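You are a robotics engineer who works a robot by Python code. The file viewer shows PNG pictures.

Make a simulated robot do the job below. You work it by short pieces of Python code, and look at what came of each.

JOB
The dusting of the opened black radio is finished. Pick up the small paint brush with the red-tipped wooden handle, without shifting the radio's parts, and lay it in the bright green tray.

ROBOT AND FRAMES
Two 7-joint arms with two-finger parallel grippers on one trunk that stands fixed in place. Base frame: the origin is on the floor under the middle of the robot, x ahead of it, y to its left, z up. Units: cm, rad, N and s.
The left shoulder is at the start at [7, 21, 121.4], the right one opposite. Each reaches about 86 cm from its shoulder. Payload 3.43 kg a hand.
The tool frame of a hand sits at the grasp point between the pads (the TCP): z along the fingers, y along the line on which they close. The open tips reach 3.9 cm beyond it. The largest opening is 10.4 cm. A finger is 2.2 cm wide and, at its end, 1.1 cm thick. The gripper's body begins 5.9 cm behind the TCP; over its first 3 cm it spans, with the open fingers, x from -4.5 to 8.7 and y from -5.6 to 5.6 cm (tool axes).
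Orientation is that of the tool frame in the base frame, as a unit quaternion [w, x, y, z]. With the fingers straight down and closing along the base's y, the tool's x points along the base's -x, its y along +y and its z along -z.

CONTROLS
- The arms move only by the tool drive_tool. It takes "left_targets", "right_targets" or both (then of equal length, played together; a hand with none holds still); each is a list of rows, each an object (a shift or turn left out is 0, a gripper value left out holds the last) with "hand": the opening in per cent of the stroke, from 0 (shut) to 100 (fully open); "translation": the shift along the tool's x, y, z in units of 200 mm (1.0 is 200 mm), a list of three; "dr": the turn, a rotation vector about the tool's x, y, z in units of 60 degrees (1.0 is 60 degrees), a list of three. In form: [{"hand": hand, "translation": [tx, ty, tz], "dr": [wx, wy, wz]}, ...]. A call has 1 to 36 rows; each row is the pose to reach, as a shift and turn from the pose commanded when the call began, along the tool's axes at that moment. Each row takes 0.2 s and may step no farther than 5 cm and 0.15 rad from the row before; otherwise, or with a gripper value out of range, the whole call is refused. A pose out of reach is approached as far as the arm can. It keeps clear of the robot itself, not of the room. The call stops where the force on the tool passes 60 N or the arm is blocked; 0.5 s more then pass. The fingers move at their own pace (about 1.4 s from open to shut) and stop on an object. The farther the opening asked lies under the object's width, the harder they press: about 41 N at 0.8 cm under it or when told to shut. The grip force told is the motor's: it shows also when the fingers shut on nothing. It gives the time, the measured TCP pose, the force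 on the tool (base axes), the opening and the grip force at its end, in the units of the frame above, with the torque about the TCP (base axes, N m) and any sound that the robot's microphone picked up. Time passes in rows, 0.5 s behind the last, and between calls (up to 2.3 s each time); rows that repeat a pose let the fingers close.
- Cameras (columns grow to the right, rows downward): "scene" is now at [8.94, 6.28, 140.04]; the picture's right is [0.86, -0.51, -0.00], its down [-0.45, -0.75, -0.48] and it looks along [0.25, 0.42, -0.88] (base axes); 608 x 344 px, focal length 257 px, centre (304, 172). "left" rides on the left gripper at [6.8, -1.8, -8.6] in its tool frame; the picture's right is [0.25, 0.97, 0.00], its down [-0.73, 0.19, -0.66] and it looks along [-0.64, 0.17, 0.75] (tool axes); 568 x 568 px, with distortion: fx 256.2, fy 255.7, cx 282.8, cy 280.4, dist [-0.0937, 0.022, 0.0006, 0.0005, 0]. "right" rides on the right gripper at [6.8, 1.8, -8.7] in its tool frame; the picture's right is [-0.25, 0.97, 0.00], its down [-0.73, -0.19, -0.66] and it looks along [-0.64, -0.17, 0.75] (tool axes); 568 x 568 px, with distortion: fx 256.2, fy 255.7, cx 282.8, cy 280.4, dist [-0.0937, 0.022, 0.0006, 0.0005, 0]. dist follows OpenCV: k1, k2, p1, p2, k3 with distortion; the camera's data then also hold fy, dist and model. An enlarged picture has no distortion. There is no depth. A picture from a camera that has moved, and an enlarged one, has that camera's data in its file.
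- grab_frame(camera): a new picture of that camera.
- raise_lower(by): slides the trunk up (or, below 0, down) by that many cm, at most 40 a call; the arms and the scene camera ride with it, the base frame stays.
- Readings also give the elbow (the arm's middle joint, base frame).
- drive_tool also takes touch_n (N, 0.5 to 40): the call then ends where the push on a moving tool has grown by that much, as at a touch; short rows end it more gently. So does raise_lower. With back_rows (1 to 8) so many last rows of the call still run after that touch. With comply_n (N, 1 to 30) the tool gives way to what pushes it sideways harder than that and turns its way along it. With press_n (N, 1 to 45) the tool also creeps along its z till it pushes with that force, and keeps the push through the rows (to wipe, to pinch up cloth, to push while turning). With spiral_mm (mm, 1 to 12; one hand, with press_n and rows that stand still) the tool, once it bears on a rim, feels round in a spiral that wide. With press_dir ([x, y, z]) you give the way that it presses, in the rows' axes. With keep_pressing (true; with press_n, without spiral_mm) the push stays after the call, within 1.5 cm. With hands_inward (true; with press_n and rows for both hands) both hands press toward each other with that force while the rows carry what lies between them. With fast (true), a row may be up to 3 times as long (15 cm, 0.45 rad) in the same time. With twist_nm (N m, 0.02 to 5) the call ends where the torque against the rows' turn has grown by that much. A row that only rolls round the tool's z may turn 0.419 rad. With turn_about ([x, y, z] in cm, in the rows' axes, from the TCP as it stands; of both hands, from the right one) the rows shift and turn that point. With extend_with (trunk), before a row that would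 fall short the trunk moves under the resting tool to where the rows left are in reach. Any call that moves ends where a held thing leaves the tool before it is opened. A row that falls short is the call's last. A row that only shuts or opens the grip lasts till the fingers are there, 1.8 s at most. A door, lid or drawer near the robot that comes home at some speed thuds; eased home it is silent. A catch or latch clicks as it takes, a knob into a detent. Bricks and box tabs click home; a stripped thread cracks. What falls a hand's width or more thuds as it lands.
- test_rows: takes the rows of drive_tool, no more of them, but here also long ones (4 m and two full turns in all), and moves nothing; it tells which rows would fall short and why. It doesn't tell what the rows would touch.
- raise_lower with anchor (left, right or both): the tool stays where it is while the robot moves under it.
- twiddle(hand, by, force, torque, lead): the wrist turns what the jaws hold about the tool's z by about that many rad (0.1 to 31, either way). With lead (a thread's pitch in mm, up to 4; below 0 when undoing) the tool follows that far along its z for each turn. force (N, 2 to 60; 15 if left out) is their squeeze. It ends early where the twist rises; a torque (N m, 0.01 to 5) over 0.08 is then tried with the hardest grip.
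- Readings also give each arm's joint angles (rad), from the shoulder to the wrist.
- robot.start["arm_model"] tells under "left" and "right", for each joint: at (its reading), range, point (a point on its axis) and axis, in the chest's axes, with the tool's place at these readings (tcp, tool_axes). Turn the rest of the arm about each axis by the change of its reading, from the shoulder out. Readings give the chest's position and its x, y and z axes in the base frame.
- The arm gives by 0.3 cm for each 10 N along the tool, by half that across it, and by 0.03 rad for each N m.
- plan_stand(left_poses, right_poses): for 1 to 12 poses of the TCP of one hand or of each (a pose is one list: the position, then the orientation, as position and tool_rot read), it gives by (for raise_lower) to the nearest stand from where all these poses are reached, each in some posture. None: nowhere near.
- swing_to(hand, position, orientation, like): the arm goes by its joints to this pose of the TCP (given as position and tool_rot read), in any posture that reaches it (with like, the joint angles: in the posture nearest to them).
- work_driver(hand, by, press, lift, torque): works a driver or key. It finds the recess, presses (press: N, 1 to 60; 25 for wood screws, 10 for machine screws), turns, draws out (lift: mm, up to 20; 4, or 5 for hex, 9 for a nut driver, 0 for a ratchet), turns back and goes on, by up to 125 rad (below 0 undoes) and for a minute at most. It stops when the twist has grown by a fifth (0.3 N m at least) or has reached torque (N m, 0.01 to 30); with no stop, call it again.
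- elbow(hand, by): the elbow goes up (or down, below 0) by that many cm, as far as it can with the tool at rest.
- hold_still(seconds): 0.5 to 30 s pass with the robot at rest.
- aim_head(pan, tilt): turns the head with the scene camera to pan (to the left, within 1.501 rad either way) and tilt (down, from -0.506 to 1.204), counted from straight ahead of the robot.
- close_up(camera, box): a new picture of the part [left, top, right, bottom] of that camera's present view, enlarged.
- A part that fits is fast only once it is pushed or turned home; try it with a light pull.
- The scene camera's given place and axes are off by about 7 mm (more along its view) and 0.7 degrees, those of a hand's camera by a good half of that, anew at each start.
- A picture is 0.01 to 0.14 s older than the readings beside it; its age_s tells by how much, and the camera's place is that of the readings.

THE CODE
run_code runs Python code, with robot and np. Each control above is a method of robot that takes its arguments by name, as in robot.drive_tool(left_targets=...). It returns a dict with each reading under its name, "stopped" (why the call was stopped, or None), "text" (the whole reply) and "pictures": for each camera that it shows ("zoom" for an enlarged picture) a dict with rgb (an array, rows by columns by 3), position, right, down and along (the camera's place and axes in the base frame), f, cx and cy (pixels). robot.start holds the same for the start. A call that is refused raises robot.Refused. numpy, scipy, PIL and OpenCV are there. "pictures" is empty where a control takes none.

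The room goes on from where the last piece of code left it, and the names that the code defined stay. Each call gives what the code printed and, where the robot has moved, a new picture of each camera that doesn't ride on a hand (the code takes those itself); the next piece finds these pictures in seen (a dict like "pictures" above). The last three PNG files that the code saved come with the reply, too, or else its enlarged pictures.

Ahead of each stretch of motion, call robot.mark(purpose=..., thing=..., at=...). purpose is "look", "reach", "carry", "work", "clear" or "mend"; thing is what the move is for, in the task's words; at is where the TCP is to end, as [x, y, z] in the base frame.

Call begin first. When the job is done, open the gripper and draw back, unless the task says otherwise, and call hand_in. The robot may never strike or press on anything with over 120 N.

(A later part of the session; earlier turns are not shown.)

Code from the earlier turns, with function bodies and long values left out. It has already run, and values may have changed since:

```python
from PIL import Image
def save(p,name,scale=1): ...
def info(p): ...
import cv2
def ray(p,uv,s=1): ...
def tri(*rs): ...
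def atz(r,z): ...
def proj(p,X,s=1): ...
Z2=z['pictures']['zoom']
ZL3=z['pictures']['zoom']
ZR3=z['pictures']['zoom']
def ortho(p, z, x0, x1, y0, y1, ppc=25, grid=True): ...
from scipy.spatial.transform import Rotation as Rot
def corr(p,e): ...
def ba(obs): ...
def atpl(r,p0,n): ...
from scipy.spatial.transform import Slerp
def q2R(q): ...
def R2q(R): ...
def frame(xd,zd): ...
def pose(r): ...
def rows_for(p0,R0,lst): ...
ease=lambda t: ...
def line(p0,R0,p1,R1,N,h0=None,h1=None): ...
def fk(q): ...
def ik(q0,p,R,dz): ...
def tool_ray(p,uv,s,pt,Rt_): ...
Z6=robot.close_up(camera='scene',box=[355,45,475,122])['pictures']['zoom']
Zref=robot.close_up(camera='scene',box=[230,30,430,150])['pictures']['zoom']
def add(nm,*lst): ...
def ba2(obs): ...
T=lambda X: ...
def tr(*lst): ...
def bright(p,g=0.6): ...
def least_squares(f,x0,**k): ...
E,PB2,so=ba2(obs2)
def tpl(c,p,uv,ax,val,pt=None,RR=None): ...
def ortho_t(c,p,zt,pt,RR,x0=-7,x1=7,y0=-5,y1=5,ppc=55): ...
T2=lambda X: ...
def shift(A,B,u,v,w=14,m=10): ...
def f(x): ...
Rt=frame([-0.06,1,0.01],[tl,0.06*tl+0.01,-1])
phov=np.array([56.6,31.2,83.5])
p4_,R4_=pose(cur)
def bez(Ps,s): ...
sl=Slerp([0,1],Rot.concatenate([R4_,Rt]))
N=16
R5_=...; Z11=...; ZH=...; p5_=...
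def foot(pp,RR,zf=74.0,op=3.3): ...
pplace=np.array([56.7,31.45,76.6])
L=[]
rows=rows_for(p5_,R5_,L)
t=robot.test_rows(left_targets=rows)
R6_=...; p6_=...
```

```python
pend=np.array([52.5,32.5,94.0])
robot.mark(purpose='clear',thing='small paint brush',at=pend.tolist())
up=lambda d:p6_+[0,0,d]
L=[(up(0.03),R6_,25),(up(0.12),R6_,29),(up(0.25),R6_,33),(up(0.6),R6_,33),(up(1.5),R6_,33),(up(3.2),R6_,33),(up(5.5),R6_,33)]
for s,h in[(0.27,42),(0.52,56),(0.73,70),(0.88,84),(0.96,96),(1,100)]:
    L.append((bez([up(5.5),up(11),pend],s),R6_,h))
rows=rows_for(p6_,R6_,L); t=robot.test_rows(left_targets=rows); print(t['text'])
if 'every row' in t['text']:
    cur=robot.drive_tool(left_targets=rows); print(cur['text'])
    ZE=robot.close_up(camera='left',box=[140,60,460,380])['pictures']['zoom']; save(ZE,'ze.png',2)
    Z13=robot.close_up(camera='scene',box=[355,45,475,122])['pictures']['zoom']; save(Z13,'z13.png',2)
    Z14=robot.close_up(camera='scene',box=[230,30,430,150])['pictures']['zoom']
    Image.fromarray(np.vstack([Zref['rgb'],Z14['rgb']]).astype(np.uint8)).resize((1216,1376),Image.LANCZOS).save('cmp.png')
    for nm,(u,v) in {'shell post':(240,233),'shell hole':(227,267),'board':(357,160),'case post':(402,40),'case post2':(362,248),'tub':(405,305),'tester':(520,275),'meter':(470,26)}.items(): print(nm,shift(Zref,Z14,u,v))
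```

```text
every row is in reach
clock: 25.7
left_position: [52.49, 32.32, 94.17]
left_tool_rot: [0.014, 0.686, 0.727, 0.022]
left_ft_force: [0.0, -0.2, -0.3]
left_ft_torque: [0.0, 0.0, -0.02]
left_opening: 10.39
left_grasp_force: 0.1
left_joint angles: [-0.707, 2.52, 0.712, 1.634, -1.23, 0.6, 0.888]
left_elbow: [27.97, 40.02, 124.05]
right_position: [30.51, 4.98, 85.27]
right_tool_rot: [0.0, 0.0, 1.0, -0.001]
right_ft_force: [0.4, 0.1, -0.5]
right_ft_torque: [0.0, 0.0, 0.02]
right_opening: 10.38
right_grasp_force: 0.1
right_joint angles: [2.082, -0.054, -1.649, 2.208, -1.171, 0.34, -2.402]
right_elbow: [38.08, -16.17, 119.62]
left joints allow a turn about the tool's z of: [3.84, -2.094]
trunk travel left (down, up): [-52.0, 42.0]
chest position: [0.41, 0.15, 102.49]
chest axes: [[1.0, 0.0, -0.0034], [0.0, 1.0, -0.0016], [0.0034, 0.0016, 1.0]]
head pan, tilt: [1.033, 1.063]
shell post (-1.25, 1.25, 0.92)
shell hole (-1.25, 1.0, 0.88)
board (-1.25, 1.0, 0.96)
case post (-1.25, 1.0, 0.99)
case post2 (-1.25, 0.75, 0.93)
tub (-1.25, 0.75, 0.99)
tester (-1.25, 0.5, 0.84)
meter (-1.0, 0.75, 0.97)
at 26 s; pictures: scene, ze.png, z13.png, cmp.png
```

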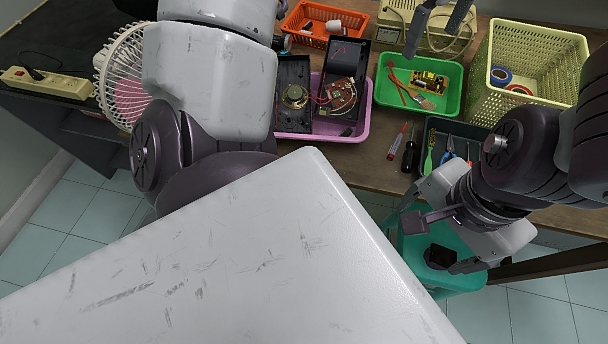

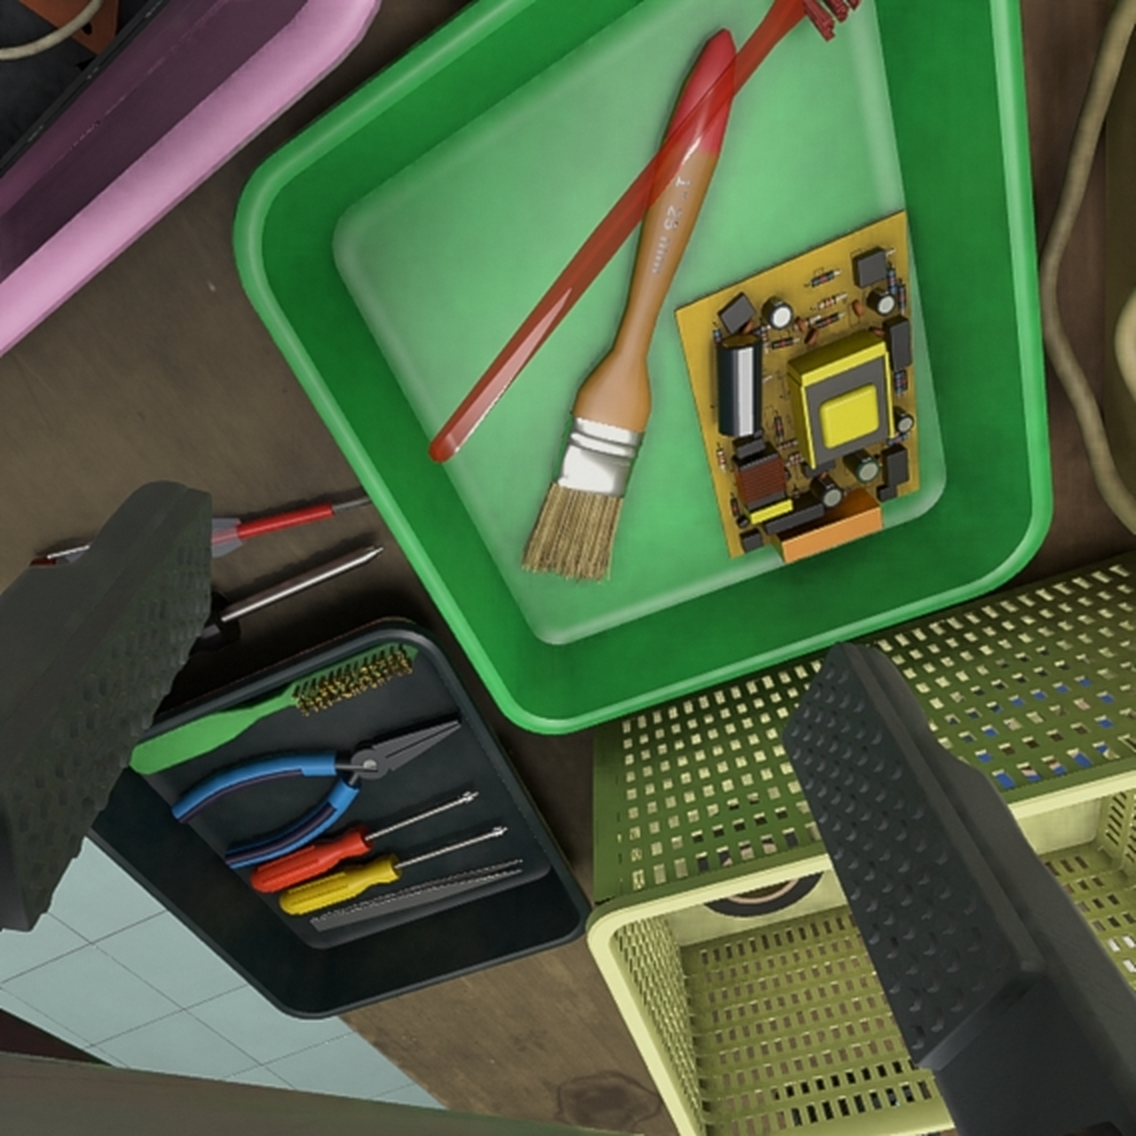

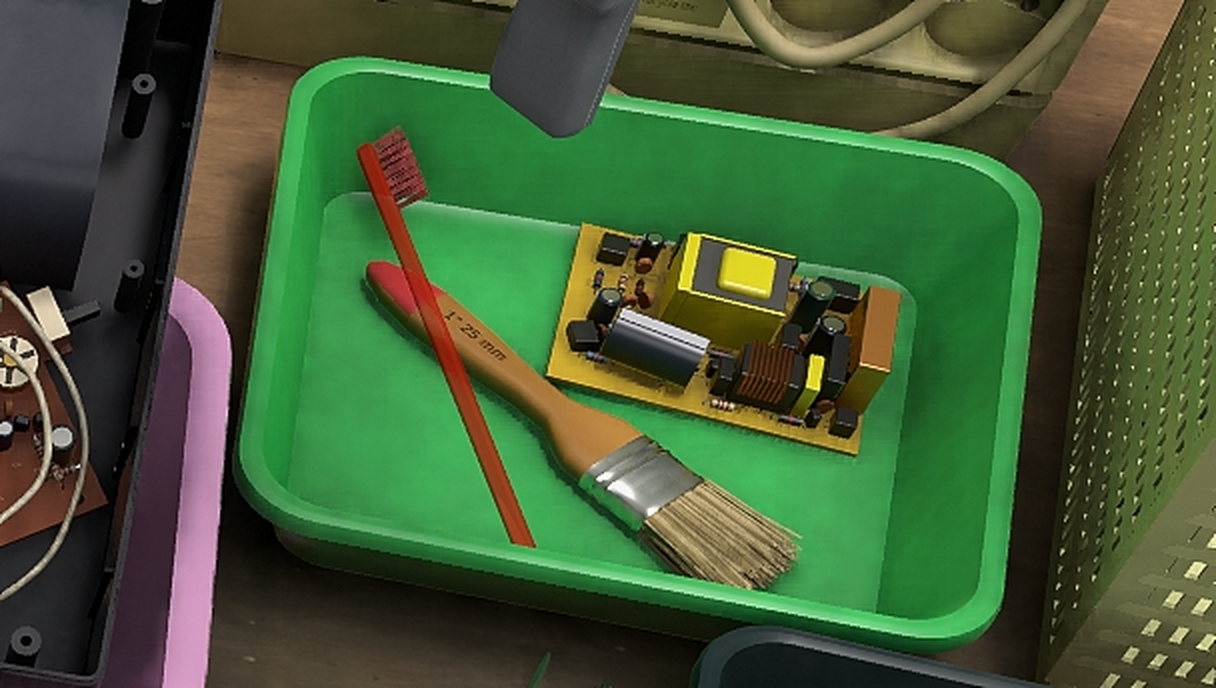

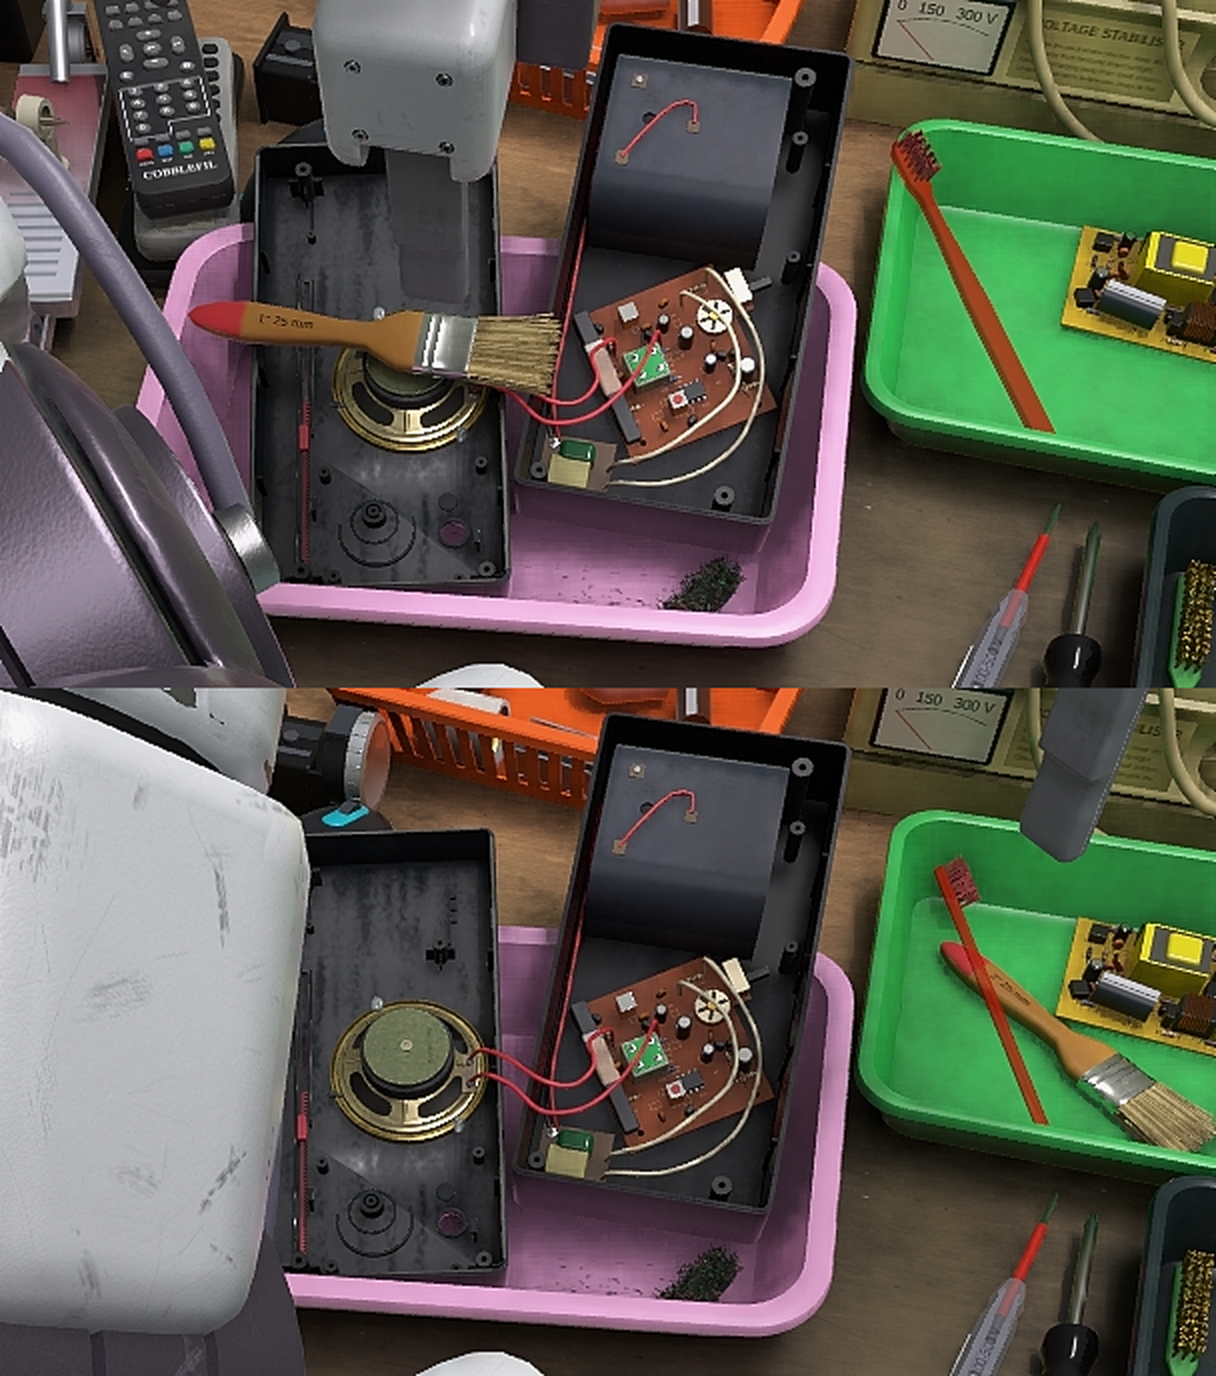

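```python
p7_,R7_=pose(cur)
TA=robot.close_up(camera='scene',box=[372,48,412,84])['pictures']['zoom']
TB=robot.close_up(camera='left',box=[310,10,430,130])['pictures']['zoom']
L7=robot.grab_frame(camera='left')['pictures']['left']
R7=robot.grab_frame(camera='right')['pictures']['right']
save(bright(TA,.8),'ta.png',2); save(bright(TB,.8),'tb.png',2)
Image.fromarray(np.hstack([L7['rgb'],R7['rgb']]).astype(np.uint8)).resize((1704,852),Image.LANCZOS).save('lr.png')
```

```text
at 26 s; pictures: ta.png, tb.png, lr.png
```

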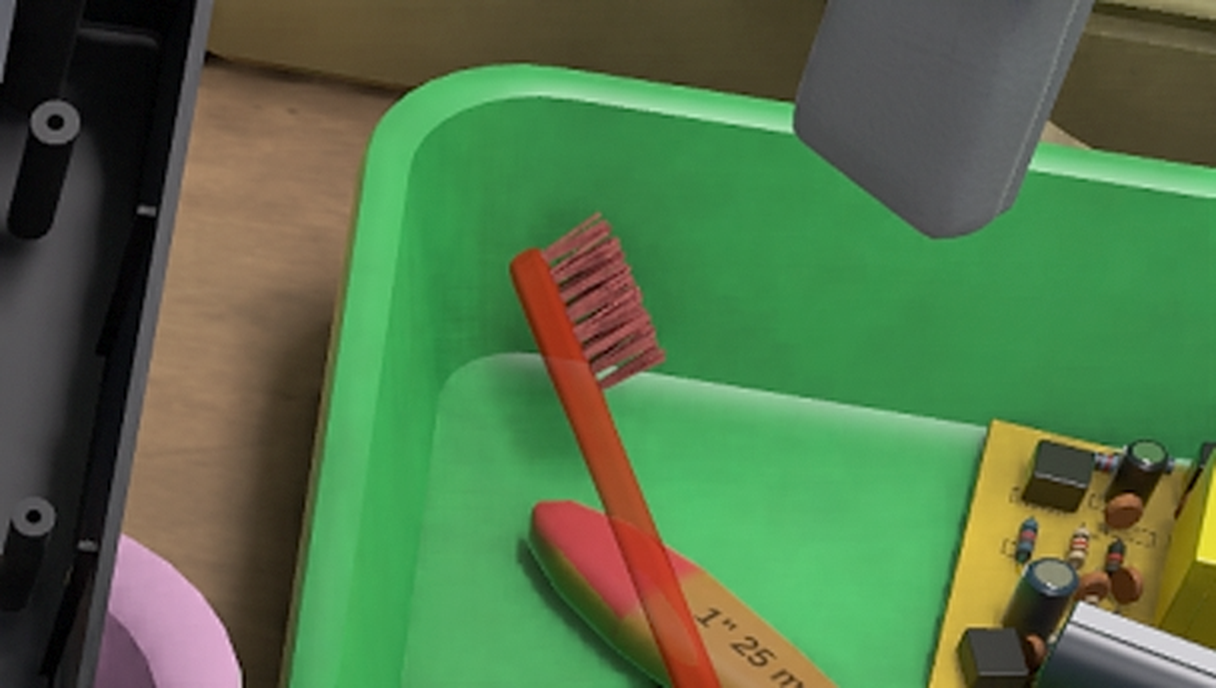

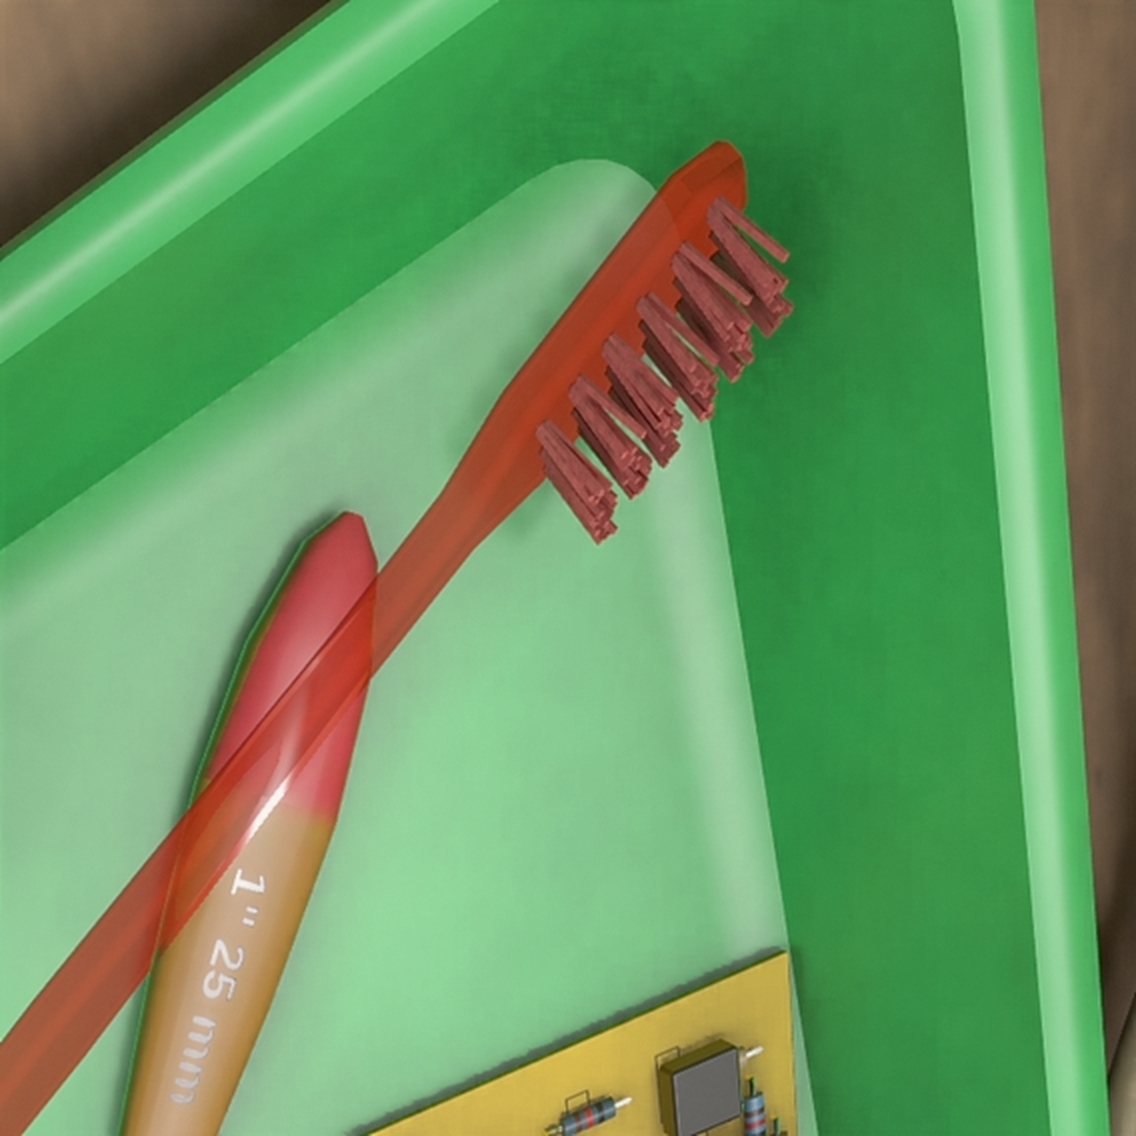

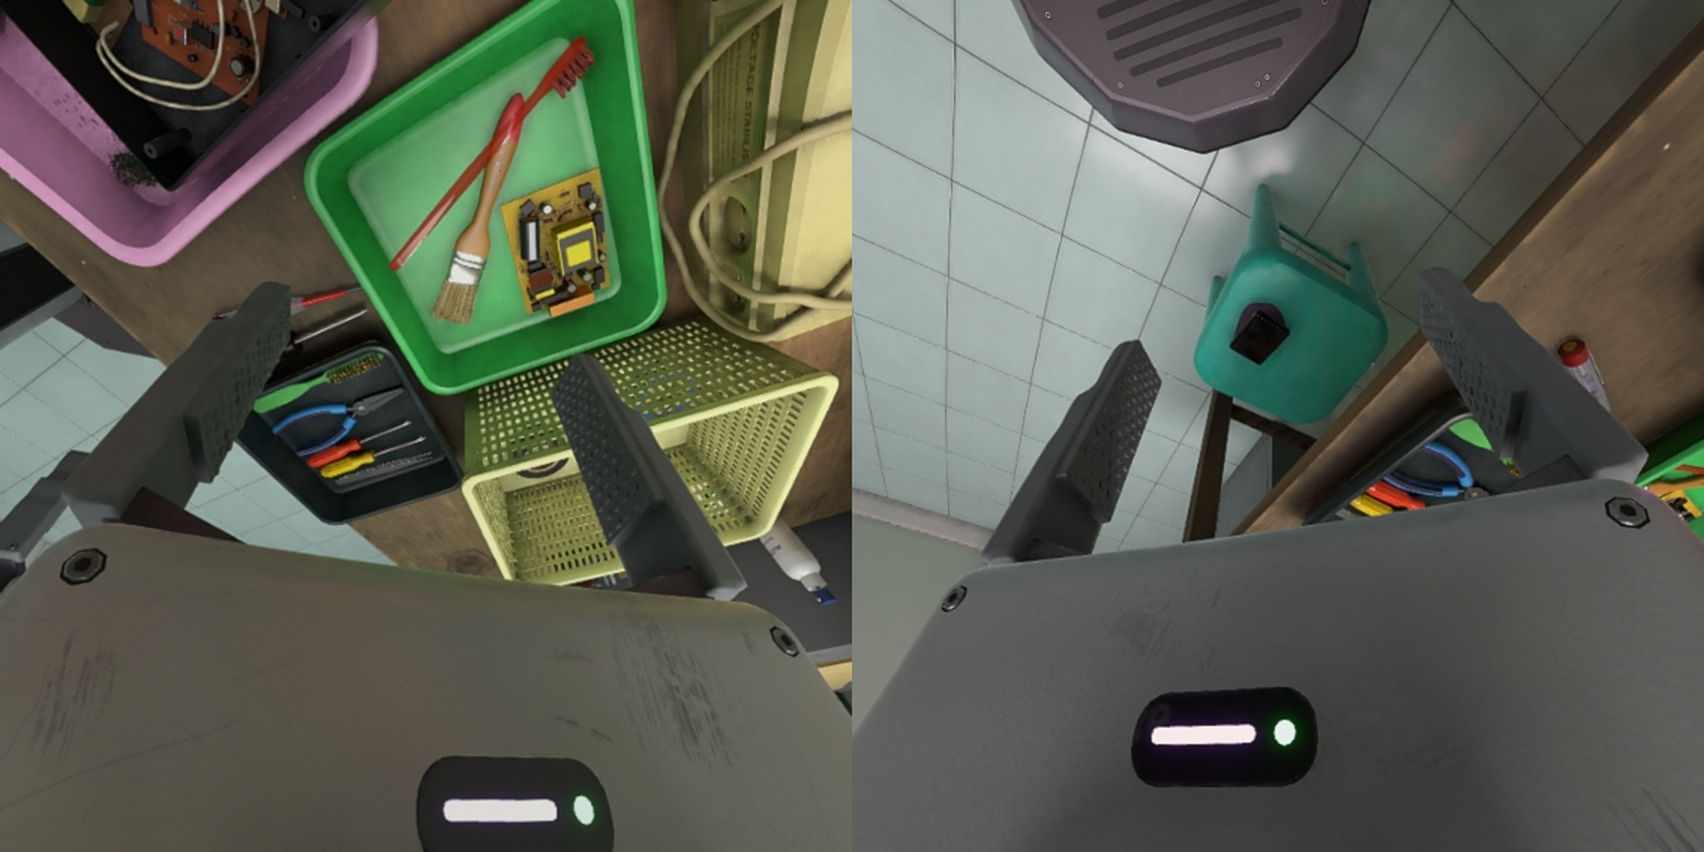

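```python
def crop(p,u0,v0,w,k):
    q=dict(p); q['rgb']=cv2.resize(np.asarray(p['rgb']).astype(np.uint8)[v0:v0+w,u0:u0+w],None,fx=k,fy=k,interpolation=cv2.INTER_CUBIC)
    q['f']=p['f']*k; q['cx']=(p['cx']-u0+.5)*k-.5; q['cy']=(p['cy']-v0+.5)*k-.5; return q
K1=crop(Z2,125,35,80,8); K2=crop(Z6,125,25,80,8); K3=crop(ZL3,440,285,80,8); K4=crop(ZR3,425,260,80,8)
Image.fromarray(np.vstack([np.hstack([bright(K1,.8)['rgb'],bright(K2,.8)['rgb']]),np.hstack([bright(K3,.8)['rgb'],bright(K4,.8)['rgb']])])).save('k.png')
```

```text
at 26 s; pictures: k.png
```

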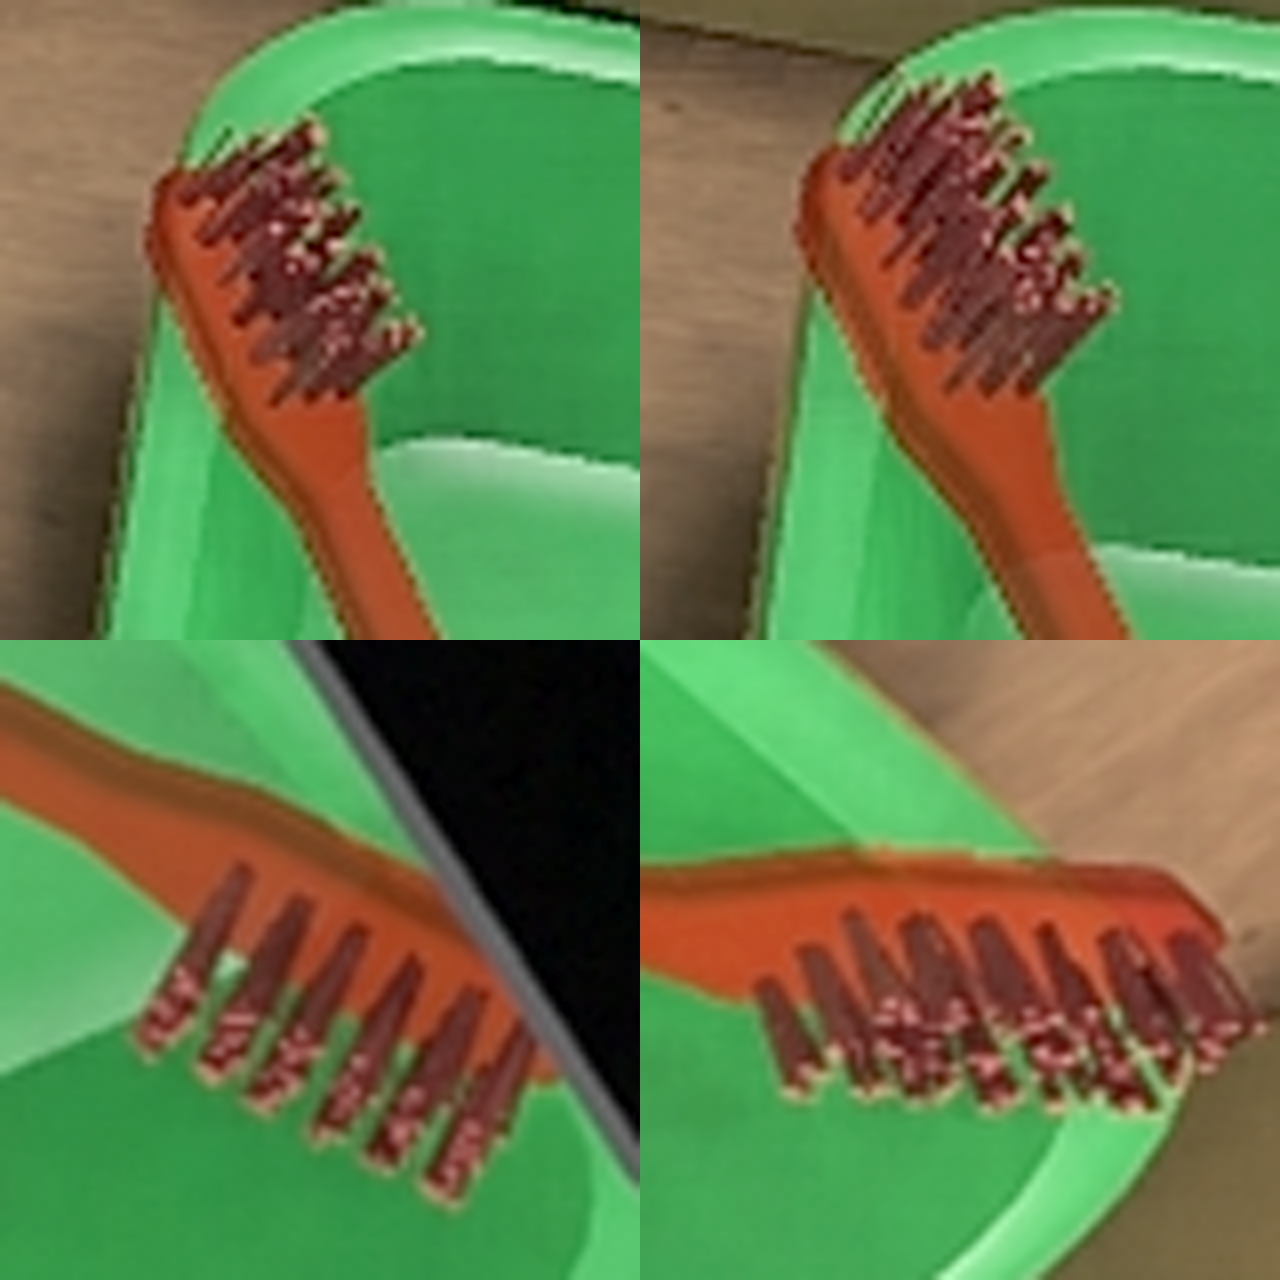

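```python
def tr1(*lst): return tri(*[ray(corr(p,E[c]),uv,s) for c,p,uv,s in lst])
def dirn(*lst):
    Ns=[]
    for c,p,a_,b_,s in lst:
        q=corr(p,E[c]); nn=np.cross(ray(q,a_,s)[1],ray(q,b_,s)[1]); Ns.append(nn/np.linalg.norm(nn))
    return np.array(Ns)
b0=tr1(('s',K1,(345,392),1),('s',K2,(388,385),1),('r',K4,(125,345),1),('l',K3,(195,290),1))
t0=tr1(('s',K1,(408,335),1),('s',K2,(460,298),1),('r',K4,(165,440),1),('l',K3,(152,400),1))
bl0=tr1(('s',K1,(277,400),1),('s',K2,(312,388),1),('r',K4,(212,272),1),('l',K3,(243,228),1))
h0=tr1(('s',K1,(170,175),1),('s',K2,(182,152),1),('r',K4,(580,285),1))
print(b0,t0,bl0,h0,t0[0]-b0[0],b0[0]-bl0[0])
e0=np.array([52.1,29.9,74.6]); ax0=(b0[0]+bl0[0])/2-[0,0,.2]-e0; ax0/=np.linalg.norm(ax0); print('ax0',ax0)
e1=tr1(('l',ZE,(440,458),2),('l',L7,(394,269),1.5))
h1=tr1(('l',TB,(727,146),2),('s',TA,(524,256),2)); print('head tip now',h1)
bt1=tr1(('l',TB,(603,515),2),('s',TA,(658,350),2)); bb1=tr1(('l',TB,(546,450),2),('s',TA,(596,375),2)); print(bb1,bt1,bt1[0]-bb1[0])
Ns=dirn(('l',ZE,(440,455),(790,5),2),('s',Z13,(523,545),(365,147),2)); ax1=np.cross(*Ns); ax1/=np.linalg.norm(ax1)*np.sign(ax1[1]); print('ax1',ax1)
e1=tri(ray(corr(ZE,E['l']),(437,460),2),(h1[0],ax1)); print('end now',e1,np.linalg.norm(e1[0]-h1[0]))
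def basis(ax): r=np.cross(ax,[0,0,1]); r/=np.linalg.norm(r); return r,np.cross(r,ax)
def roll(ax,b): r,u=basis(ax); return np.degrees(np.arctan2(b@r,b@u))
print('roll0',roll(ax0,t0[0]-b0[0]),roll(ax0,b0[0]-bl0[0])-90,'roll1',roll(ax1,bt1[0]-bb1[0]))
v=ray(corr(TA,E['s']),(560,320),2)[1]; print('edge-on roll',roll(ax1,-v)+90)
def tbR(ax,th): r,u=basis(ax); return frame(ax,u*np.cos(np.radians(th))+r*np.sin(np.radians(th)))
print(np.degrees((tbR(ax0,roll(ax0,t0[0]-b0[0])).inv()*tbR(ax1,roll(ax1,bt1[0]-bb1[0]))).magnitude()))
```

```text
(array([55.571, 43.421, 77.652]), [0.04, 0.03, 0.07, 0.04]) (array([55.859, 43.254, 78.357]), [0.01, 0.04, 0.06, 0.03]) (array([54.931, 43.579, 77.786]), [0.03, 0.02, 0.05, 0.01]) (array([55.596, 45.924, 77.923]), [0.01, 0.06, 0.07]) [ 0.287 -0.167  0.705] [ 0.64  -0.157 -0.135]
ax0 [0.221 0.954 0.205]
head tip now (array([57.831, 44.572, 76.031]), [0.02, 0.02])
(array([57.365, 42.366, 75.759]), [0.01, 0.01]) (array([58.074, 42.069, 76.074]), [0.03, 0.03]) [ 0.708 -0.298  0.315]
ax1 [0.382 0.921 0.075]
end now (array([51.573, 29.309, 74.81 ]), [0.07, 0.07]) 16.540633897532633
roll0 24.09670259634758 11.15513496939134 roll1 67.74042196149036
edge-on roll 58.38407482600633
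43.912070566795855
at 26 s; pictures: none, as the robot has not moved
```

```python
r1,u1=basis(ax1); M=e1[0]+5.7*ax1; print(M,r1)
axh=np.array([ax1[0],ax1[1],0]); Rm=frame(axh,np.array([0,0,-1])+0.035*r1)
tipoff=2.0
tip_start=np.r_[(M+2.0*r1)[:2],75.6]; pm=tip_start-Rm.apply([0,0,tipoff]); print(pm)
robot.mark(purpose='mend',thing='toothbrush in the green tray',at=pm.round(1).tolist())
sl=Slerp([0,1],Rot.concatenate([R7_,Rm])); N=16; L=[]
for i in range(1,N+1):
    s=ease(i/N); L.append((bez([p7_,pm+[0,0,11],pm+[0,0,4],pm],s),sl(min(1,s/0.7)),max(0,100-14.5*i)))
rows=rows_for(p7_,R7_,L); t=robot.test_rows(left_targets=rows+rows_for(p7_,R7_,[(pm-2*r1-[0,0,.4],Rm,None)])); print(t['text'])
if 'every row' in t['text']:
    cur=robot.drive_tool(left_targets=rows); print({k:cur[k] for k in('stopped','left_position','left_tool_rot','left_ft_force','left_opening','left_grasp_force','left_joint angles')})
    p8_,R8_=pose(cur)
    ZM=robot.close_up(camera='left',box=[140,0,460,360])['pictures']['zoom']; save(bright(ZM,.8),'zm.png',2)
    Z15=robot.close_up(camera='scene',box=[355,45,475,122])['pictures']['zoom']; save(Z15,'z15.png',2)
```

```text
[53.751 34.559 75.236] [ 0.924 -0.383  0.   ]
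[55.534 33.82  77.599]
every row is in reach
{'stopped': None, 'left_position': [55.82, 33.86, 77.65], 'left_tool_rot': [0.015, 0.831, 0.556, 0.009], 'left_ft_force': [-0.3, -1.1, 1.0], 'left_opening': 0.0, 'left_grasp_force': 39.0, 'left_joint angles': [-1.052, 2.51, 0.625, 1.541, -0.925, 0.412, 0.466]}
at 29 s; pictures: scene, zm.png, z15.png
```

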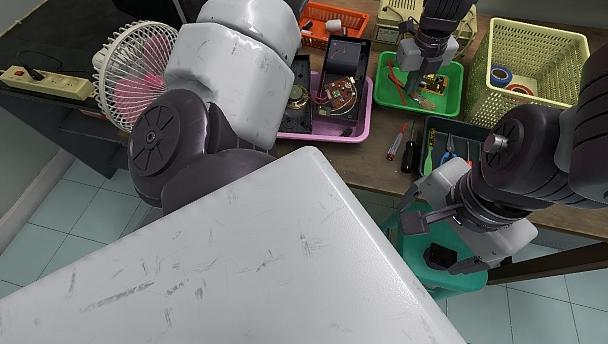

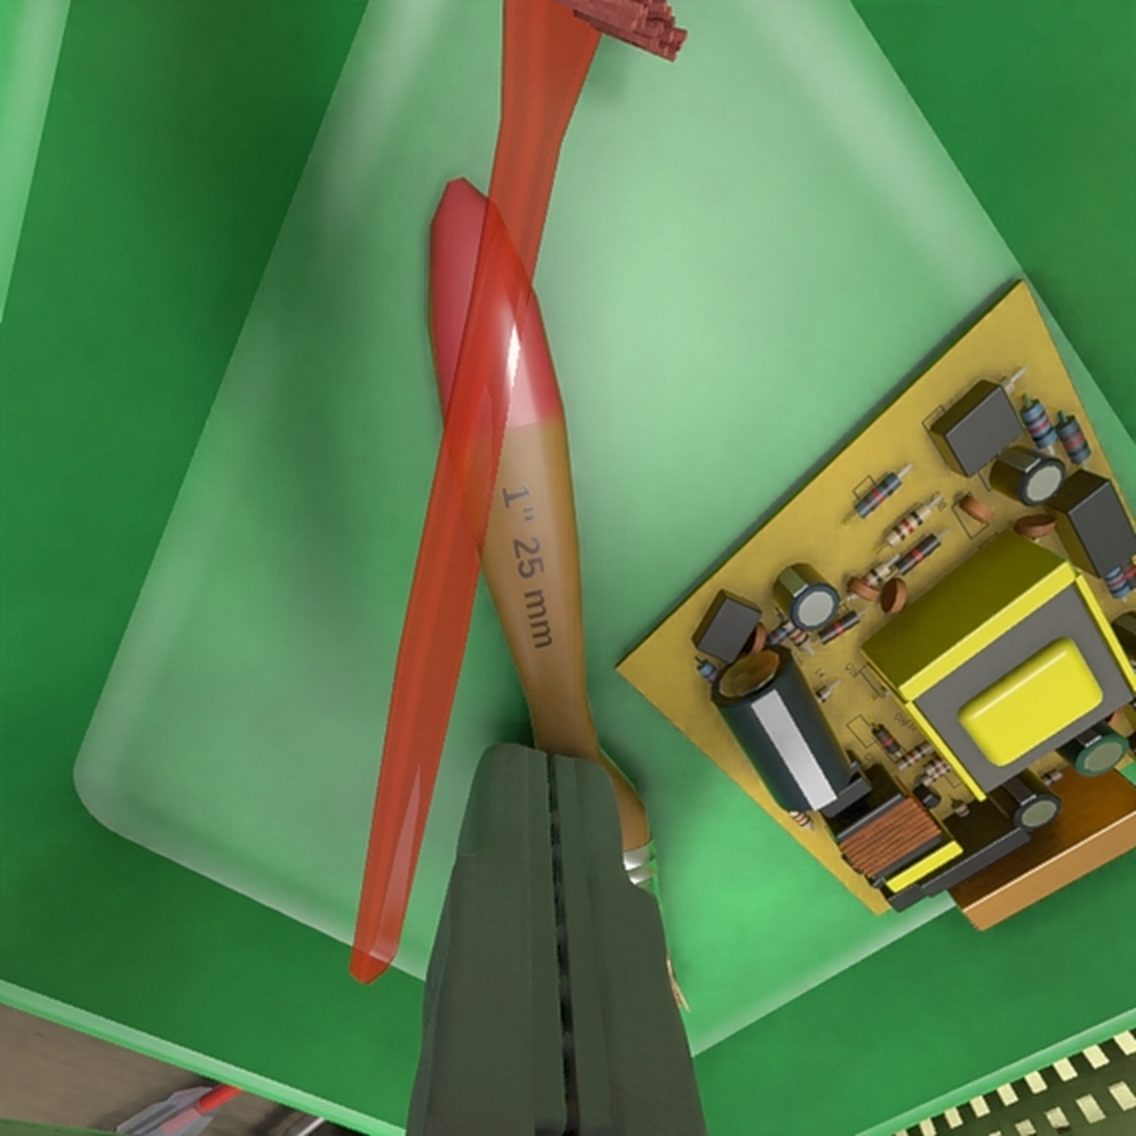

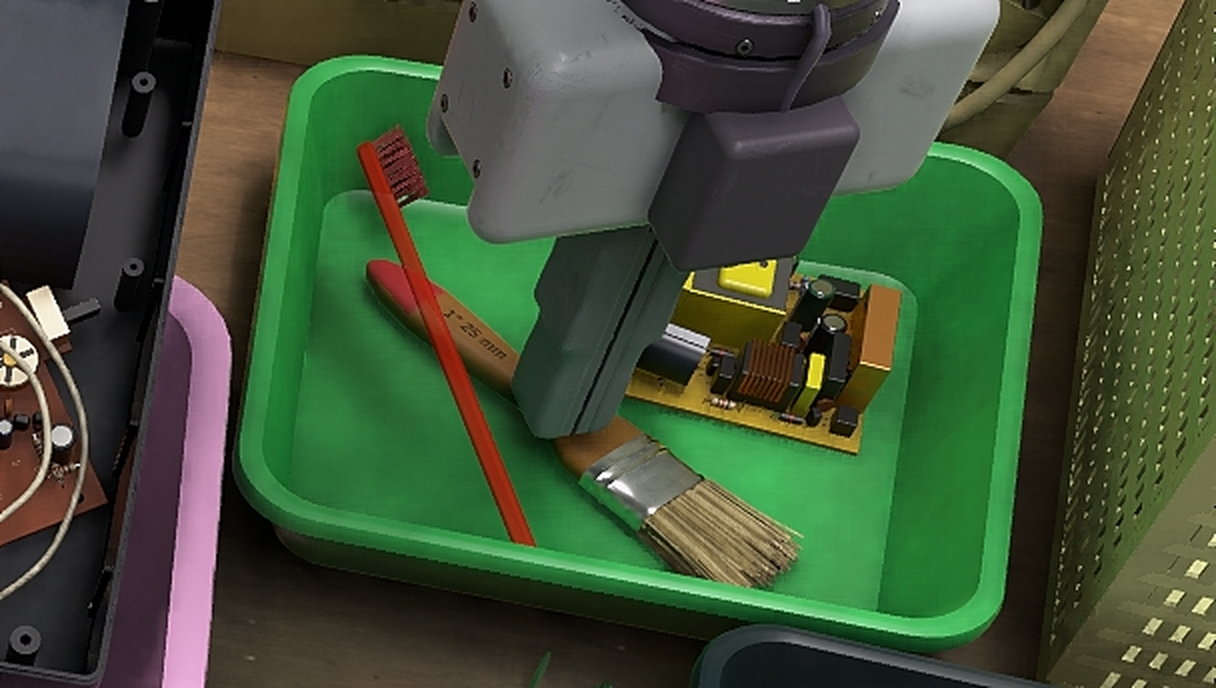

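```python
T8=lambda X:R8_.inv().apply(X-p8_)
print('tip seam, hand cam',tpl('l',ZM,(552,755),0,1.05,p8_,R8_),'scene',tpl('s',Z15,(577,433),0,-1.05,p8_,R8_))
def edges(p,v,u0,u1):
    row=np.asarray(p['rgb']).astype(float)[v//2,u0//2:u1//2]; m=np.where(row[:,0]>row[:,1]*1.0)[0]
    return (2*(m[0]+u0//2)-.5,v+.5),(2*(m[-1]+u0//2)+1.5,v+.5)
def plane_at(c,p,a_,b_,x):
    q=corr(p,E[c]); o,d1=tool_ray(q,a_,2,p8_,R8_); _,d2=tool_ray(q,b_,2,p8_,R8_); nn=np.cross(d1,d2); nn/=np.linalg.norm(nn[1:])
    return nn[1:],nn@o-nn[0]*x
A1,A2=edges(ZM,700,360,480),edges(ZM,880,340,435); B1,B2=edges(Z15,420,440,510),edges(Z15,500,470,550); print(A1,A2,B1,B2)
for x in(-1,0,1):
    pl=[plane_at('l',ZM,A1[0],A2[0],x),plane_at('l',ZM,A1[1],A2[1],x),plane_at('s',Z15,B1[0],B2[0],x),plane_at('s',Z15,B1[1],B2[1],x)]
    cs=[np.linalg.solve(np.array([pl[i][0],pl[j][0]]),[pl[i][1],pl[j][1]]) for i in(0,1) for j in(2,3)]
    print(x,np.mean(cs,0),[c.round(2) for c in cs])
print('model centre',T8(M))
X,e=tr(('l',ZM,(540,647)),('s',Z15,(503,356))); print('paint brush top',X,T8(X),e)
```

```text
tip seam, hand cam [ 1.05  -0.059  1.64 ] scene [-1.05   0.289  2.287]
((np.float64(389.5), 700.5), (np.float64(453.5), 700.5)) ((np.float64(361.5), 880.5), (np.float64(413.5), 880.5)) ((np.float64(463.5), 420.5), (np.float64(485.5), 420.5)) ((np.float64(495.5), 500.5), (np.float64(519.5), 500.5))
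-1 [-2.174  2.567] [array([-2.68,  2.2 ]), array([-2.62,  1.28]), array([-1.68,  3.97]), array([-1.71,  2.82])]
0 [-2.16   2.527] [array([-2.67,  2.15]), array([-2.6 ,  1.25]), array([-1.67,  3.92]), array([-1.7 ,  2.79])]
1 [-2.146  2.487] [array([-2.65,  2.1 ]), array([-2.59,  1.22]), array([-1.66,  3.87]), array([-1.68,  2.76])]
model centre [-0.139 -2.262  2.337]
paint brush top [56.244 36.217 75.194] [ 2.345 -0.593  2.433] [0.01, 0.01]
at 29 s; pictures: none, as the robot has not moved
```

```python
path=[(-0.3,0.05),(-0.65,0.15),(-0.95,0.25),(-1.2,0.28),(-1.4,0.3),(-1.6,0.32),(-1.8,0.35),(-2.0,0.38),(-2.2,0.4)]
L=[(p8_+R8_.apply([0,y,zz]),R8_,None) for y,zz in path]
robot.mark(purpose='mend',thing='toothbrush in the green tray',at=L[-1][0].round(1).tolist())
cur=robot.drive_tool(left_targets=rows_for(p8_,R8_,L),touch_n=3.5); print({k:cur[k] for k in('stopped','left_position','left_tool_rot','left_ft_force','left_opening')})
p9_,R9_=pose(cur); print(T8(p9_))
ZM2=robot.close_up(camera='left',box=[140,0,460,360])['pictures']['zoom']; save(bright(ZM2,.8),'zm2.png',2)
Z16=robot.close_up(camera='scene',box=[355,45,475,122])['pictures']['zoom']; save(Z16,'z16.png',2)
```

```text
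{'stopped': None, 'left_position': [53.6, 34.71, 77.1], 'left_tool_rot': [0.015, 0.831, 0.556, 0.009], 'left_ft_force': [0.5, -1.0, 0.4], 'left_opening': 0.0}
[-0.06  -2.394  0.467]
at 31 s; pictures: scene, zm2.png, z16.png
```

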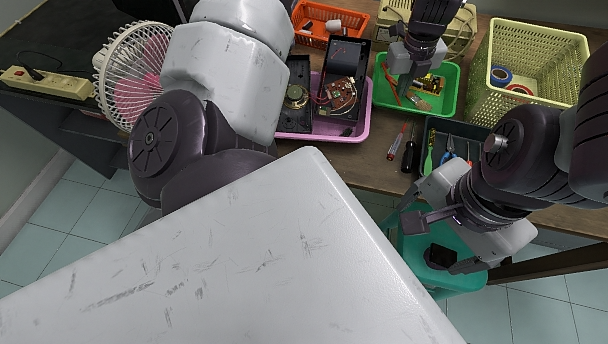

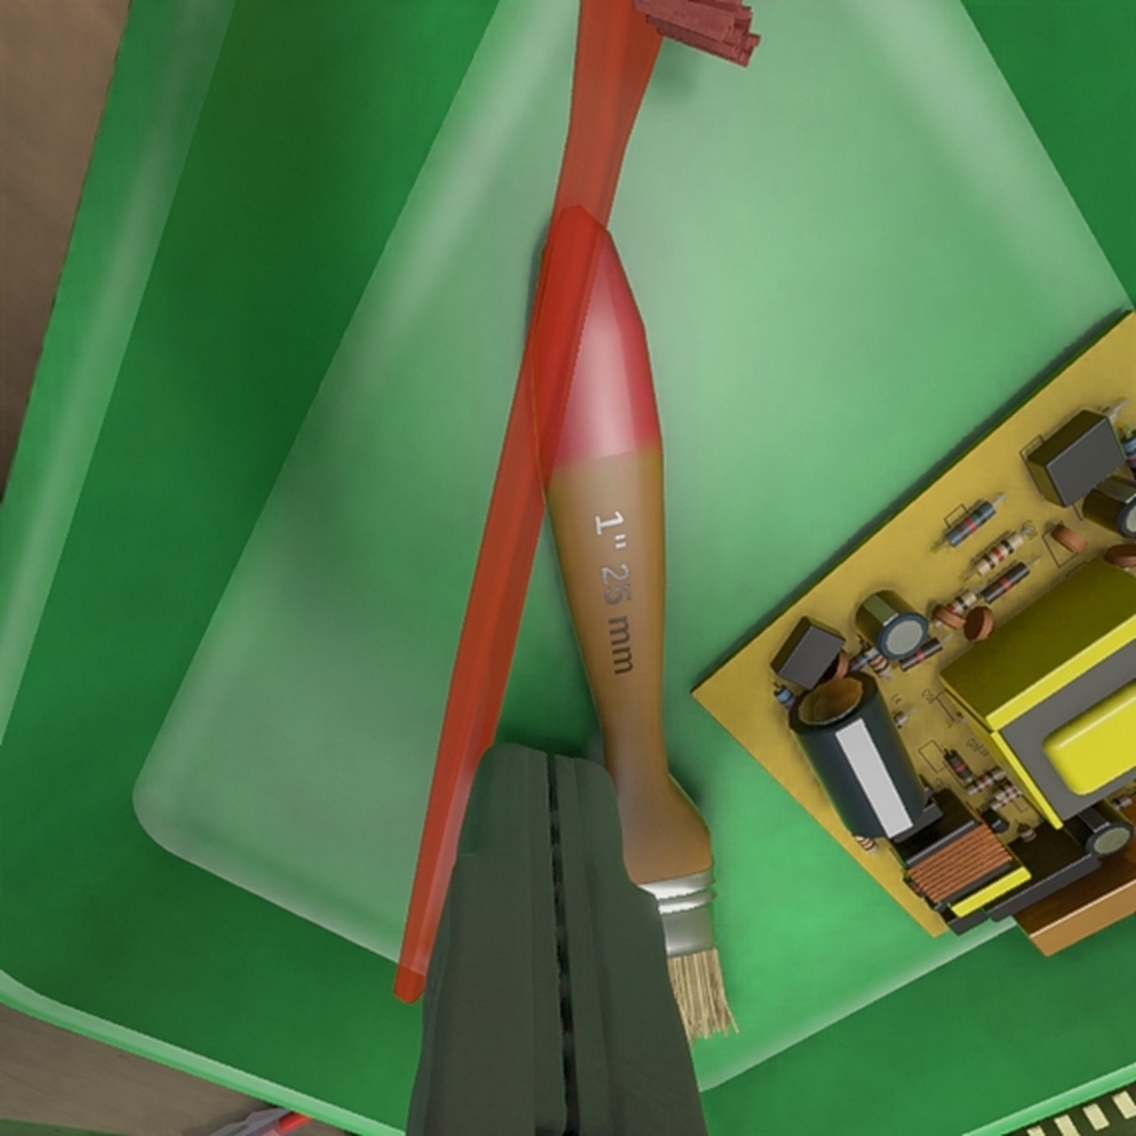

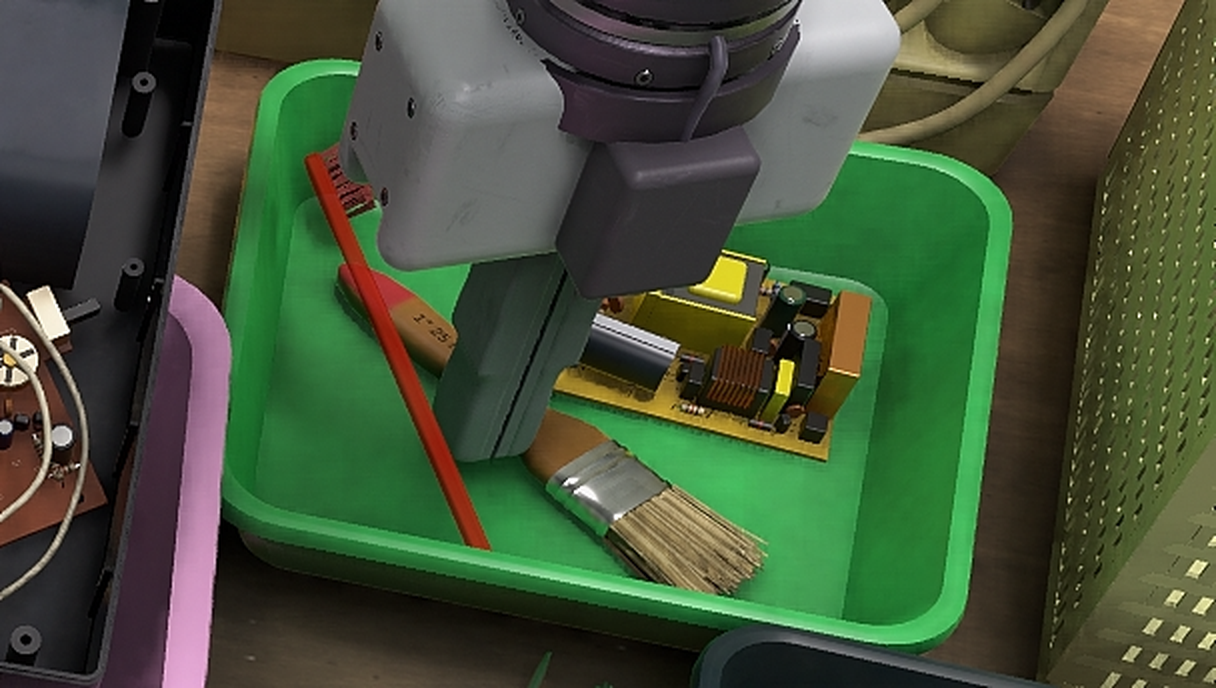

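```python
Z17=robot.close_up(camera='scene',box=[230,30,430,150])['pictures']['zoom']
for nm,(u,v) in {'shell post':(240,233),'shell hole':(227,267),'board':(357,160),'case post':(402,40),'case post2':(362,248),'tub':(405,305),'tester':(520,275),'meter':(470,26)}.items(): print(nm,shift(Zref,Z17,u,v))
def line3(*lst):
    Ns=dirn(*lst); ds=np.array([nn@corr(p,E[c])['position'] for nn,(c,p,_,_,_) in zip(Ns,lst)])
    ax=np.linalg.svd(Ns)[2][-1]; X=np.linalg.lstsq(np.vstack([Ns,ax]),np.r_[ds,ax@[46,38,78]],rcond=None)[0]; return X,ax
print('tub outer edge',line3(('l',ZL3,(463,0),(760,320),2),('r',ZR3,(430,95),(760,360),2)))
print('tray left edge at first',line3(('r',ZR3,(720,360),(900,530),2),('s',Z6,(283,150),(250,400),2),('l',ZL3,(690,245),(880,480),2)))
for uv in[(130,5),(35,380)]: print('tray left edge now',atz(ray(corr(ZM2,E['l']),uv,2),77.9))
A1,A2=edges(ZM2,560,450,540),edges(ZM2,720,410,520); B1,B2=edges(Z16,390,370,425),edges(Z16,520,430,500); print(A1,A2,B1,B2)
def section(pl_,ps_,A1,A2,B1,B2,pt,RR,xs):
    global p8_,R8_
    keep=p8_,R8_; p8_,R8_=pt,RR; out=[]
    for x in xs:
        pl=[plane_at('l',pl_,A1[0],A2[0],x),plane_at('l',pl_,A1[1],A2[1],x),plane_at('s',ps_,B1[0],B2[0],x),plane_at('s',ps_,B1[1],B2[1],x)]
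        cs=[np.linalg.solve(np.array([pl[i][0],pl[j][0]]),[pl[i][1],pl[j][1]]) for i in(0,1) for j in(2,3)]
        print(x,np.mean(cs,0),pt+RR.apply(np.r_[x,np.mean(cs,0)]),[c.round(2) for c in cs])
    p8_,R8_=keep
section(ZM2,Z16,A1,A2,B1,B2,p9_,R9_,(0,1,2))
TC=robot.close_up(camera='left',box=[230,0,420,150])['pictures']['zoom']; save(bright(TC,.8),'tc.png',2)
TD=robot.close_up(camera='scene',box=[368,55,438,112])['pictures']['zoom']; save(bright(TD,.8),'td.png',2)
```

```text
shell post (-1.5, 1.0, 0.92)
shell hole (-1.25, 0.75, 0.9)
board (-1.25, 0.5, 0.95)
case post (-1.5, 0.25, 0.98)
case post2 (-1.25, 0.5, 0.91)
tub (-1.0, 0.25, 0.99)
tester (-1.25, 0.5, 0.77)
meter (-9.75, -1.25, 0.93)
tub outer edge (array([46.677, 37.366, 77.685]), array([-0.678, -0.735,  0.022]))
tray left edge at first (array([46.964, 37.059, 77.05 ]), array([0.709, 0.705, 0.02 ]))
tray left edge now [52.095 43.352 77.9  ]
tray left edge now [50.295 41.546 77.9  ]
((np.float64(477.5), 560.5), (np.float64(533.5), 560.5)) ((np.float64(441.5), 720.5), (np.float64(497.5), 720.5)) ((np.float64(399.5), 390.5), (np.float64(423.5), 390.5)) ((np.float64(455.5), 520.5), (np.float64(479.5), 520.5))
0 [-1.26   1.823] [52.493 35.163 75.234] [array([-1.74,  1.53]), array([-1.77,  0.37]), array([-0.72,  3.36]), array([-0.82,  2.03])]
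1 [-1.262  1.795] [52.872 36.089 75.26 ] [array([-1.72,  1.56]), array([-1.74,  0.38]), array([-0.74,  3.29]), array([-0.85,  1.95])]
2 [-1.264  1.767] [53.251 37.014 75.287] [array([-1.69,  1.58]), array([-1.72,  0.4 ]), array([-0.77,  3.22]), array([-0.87,  1.87])]
at 31 s; pictures: tc.png, td.png
```

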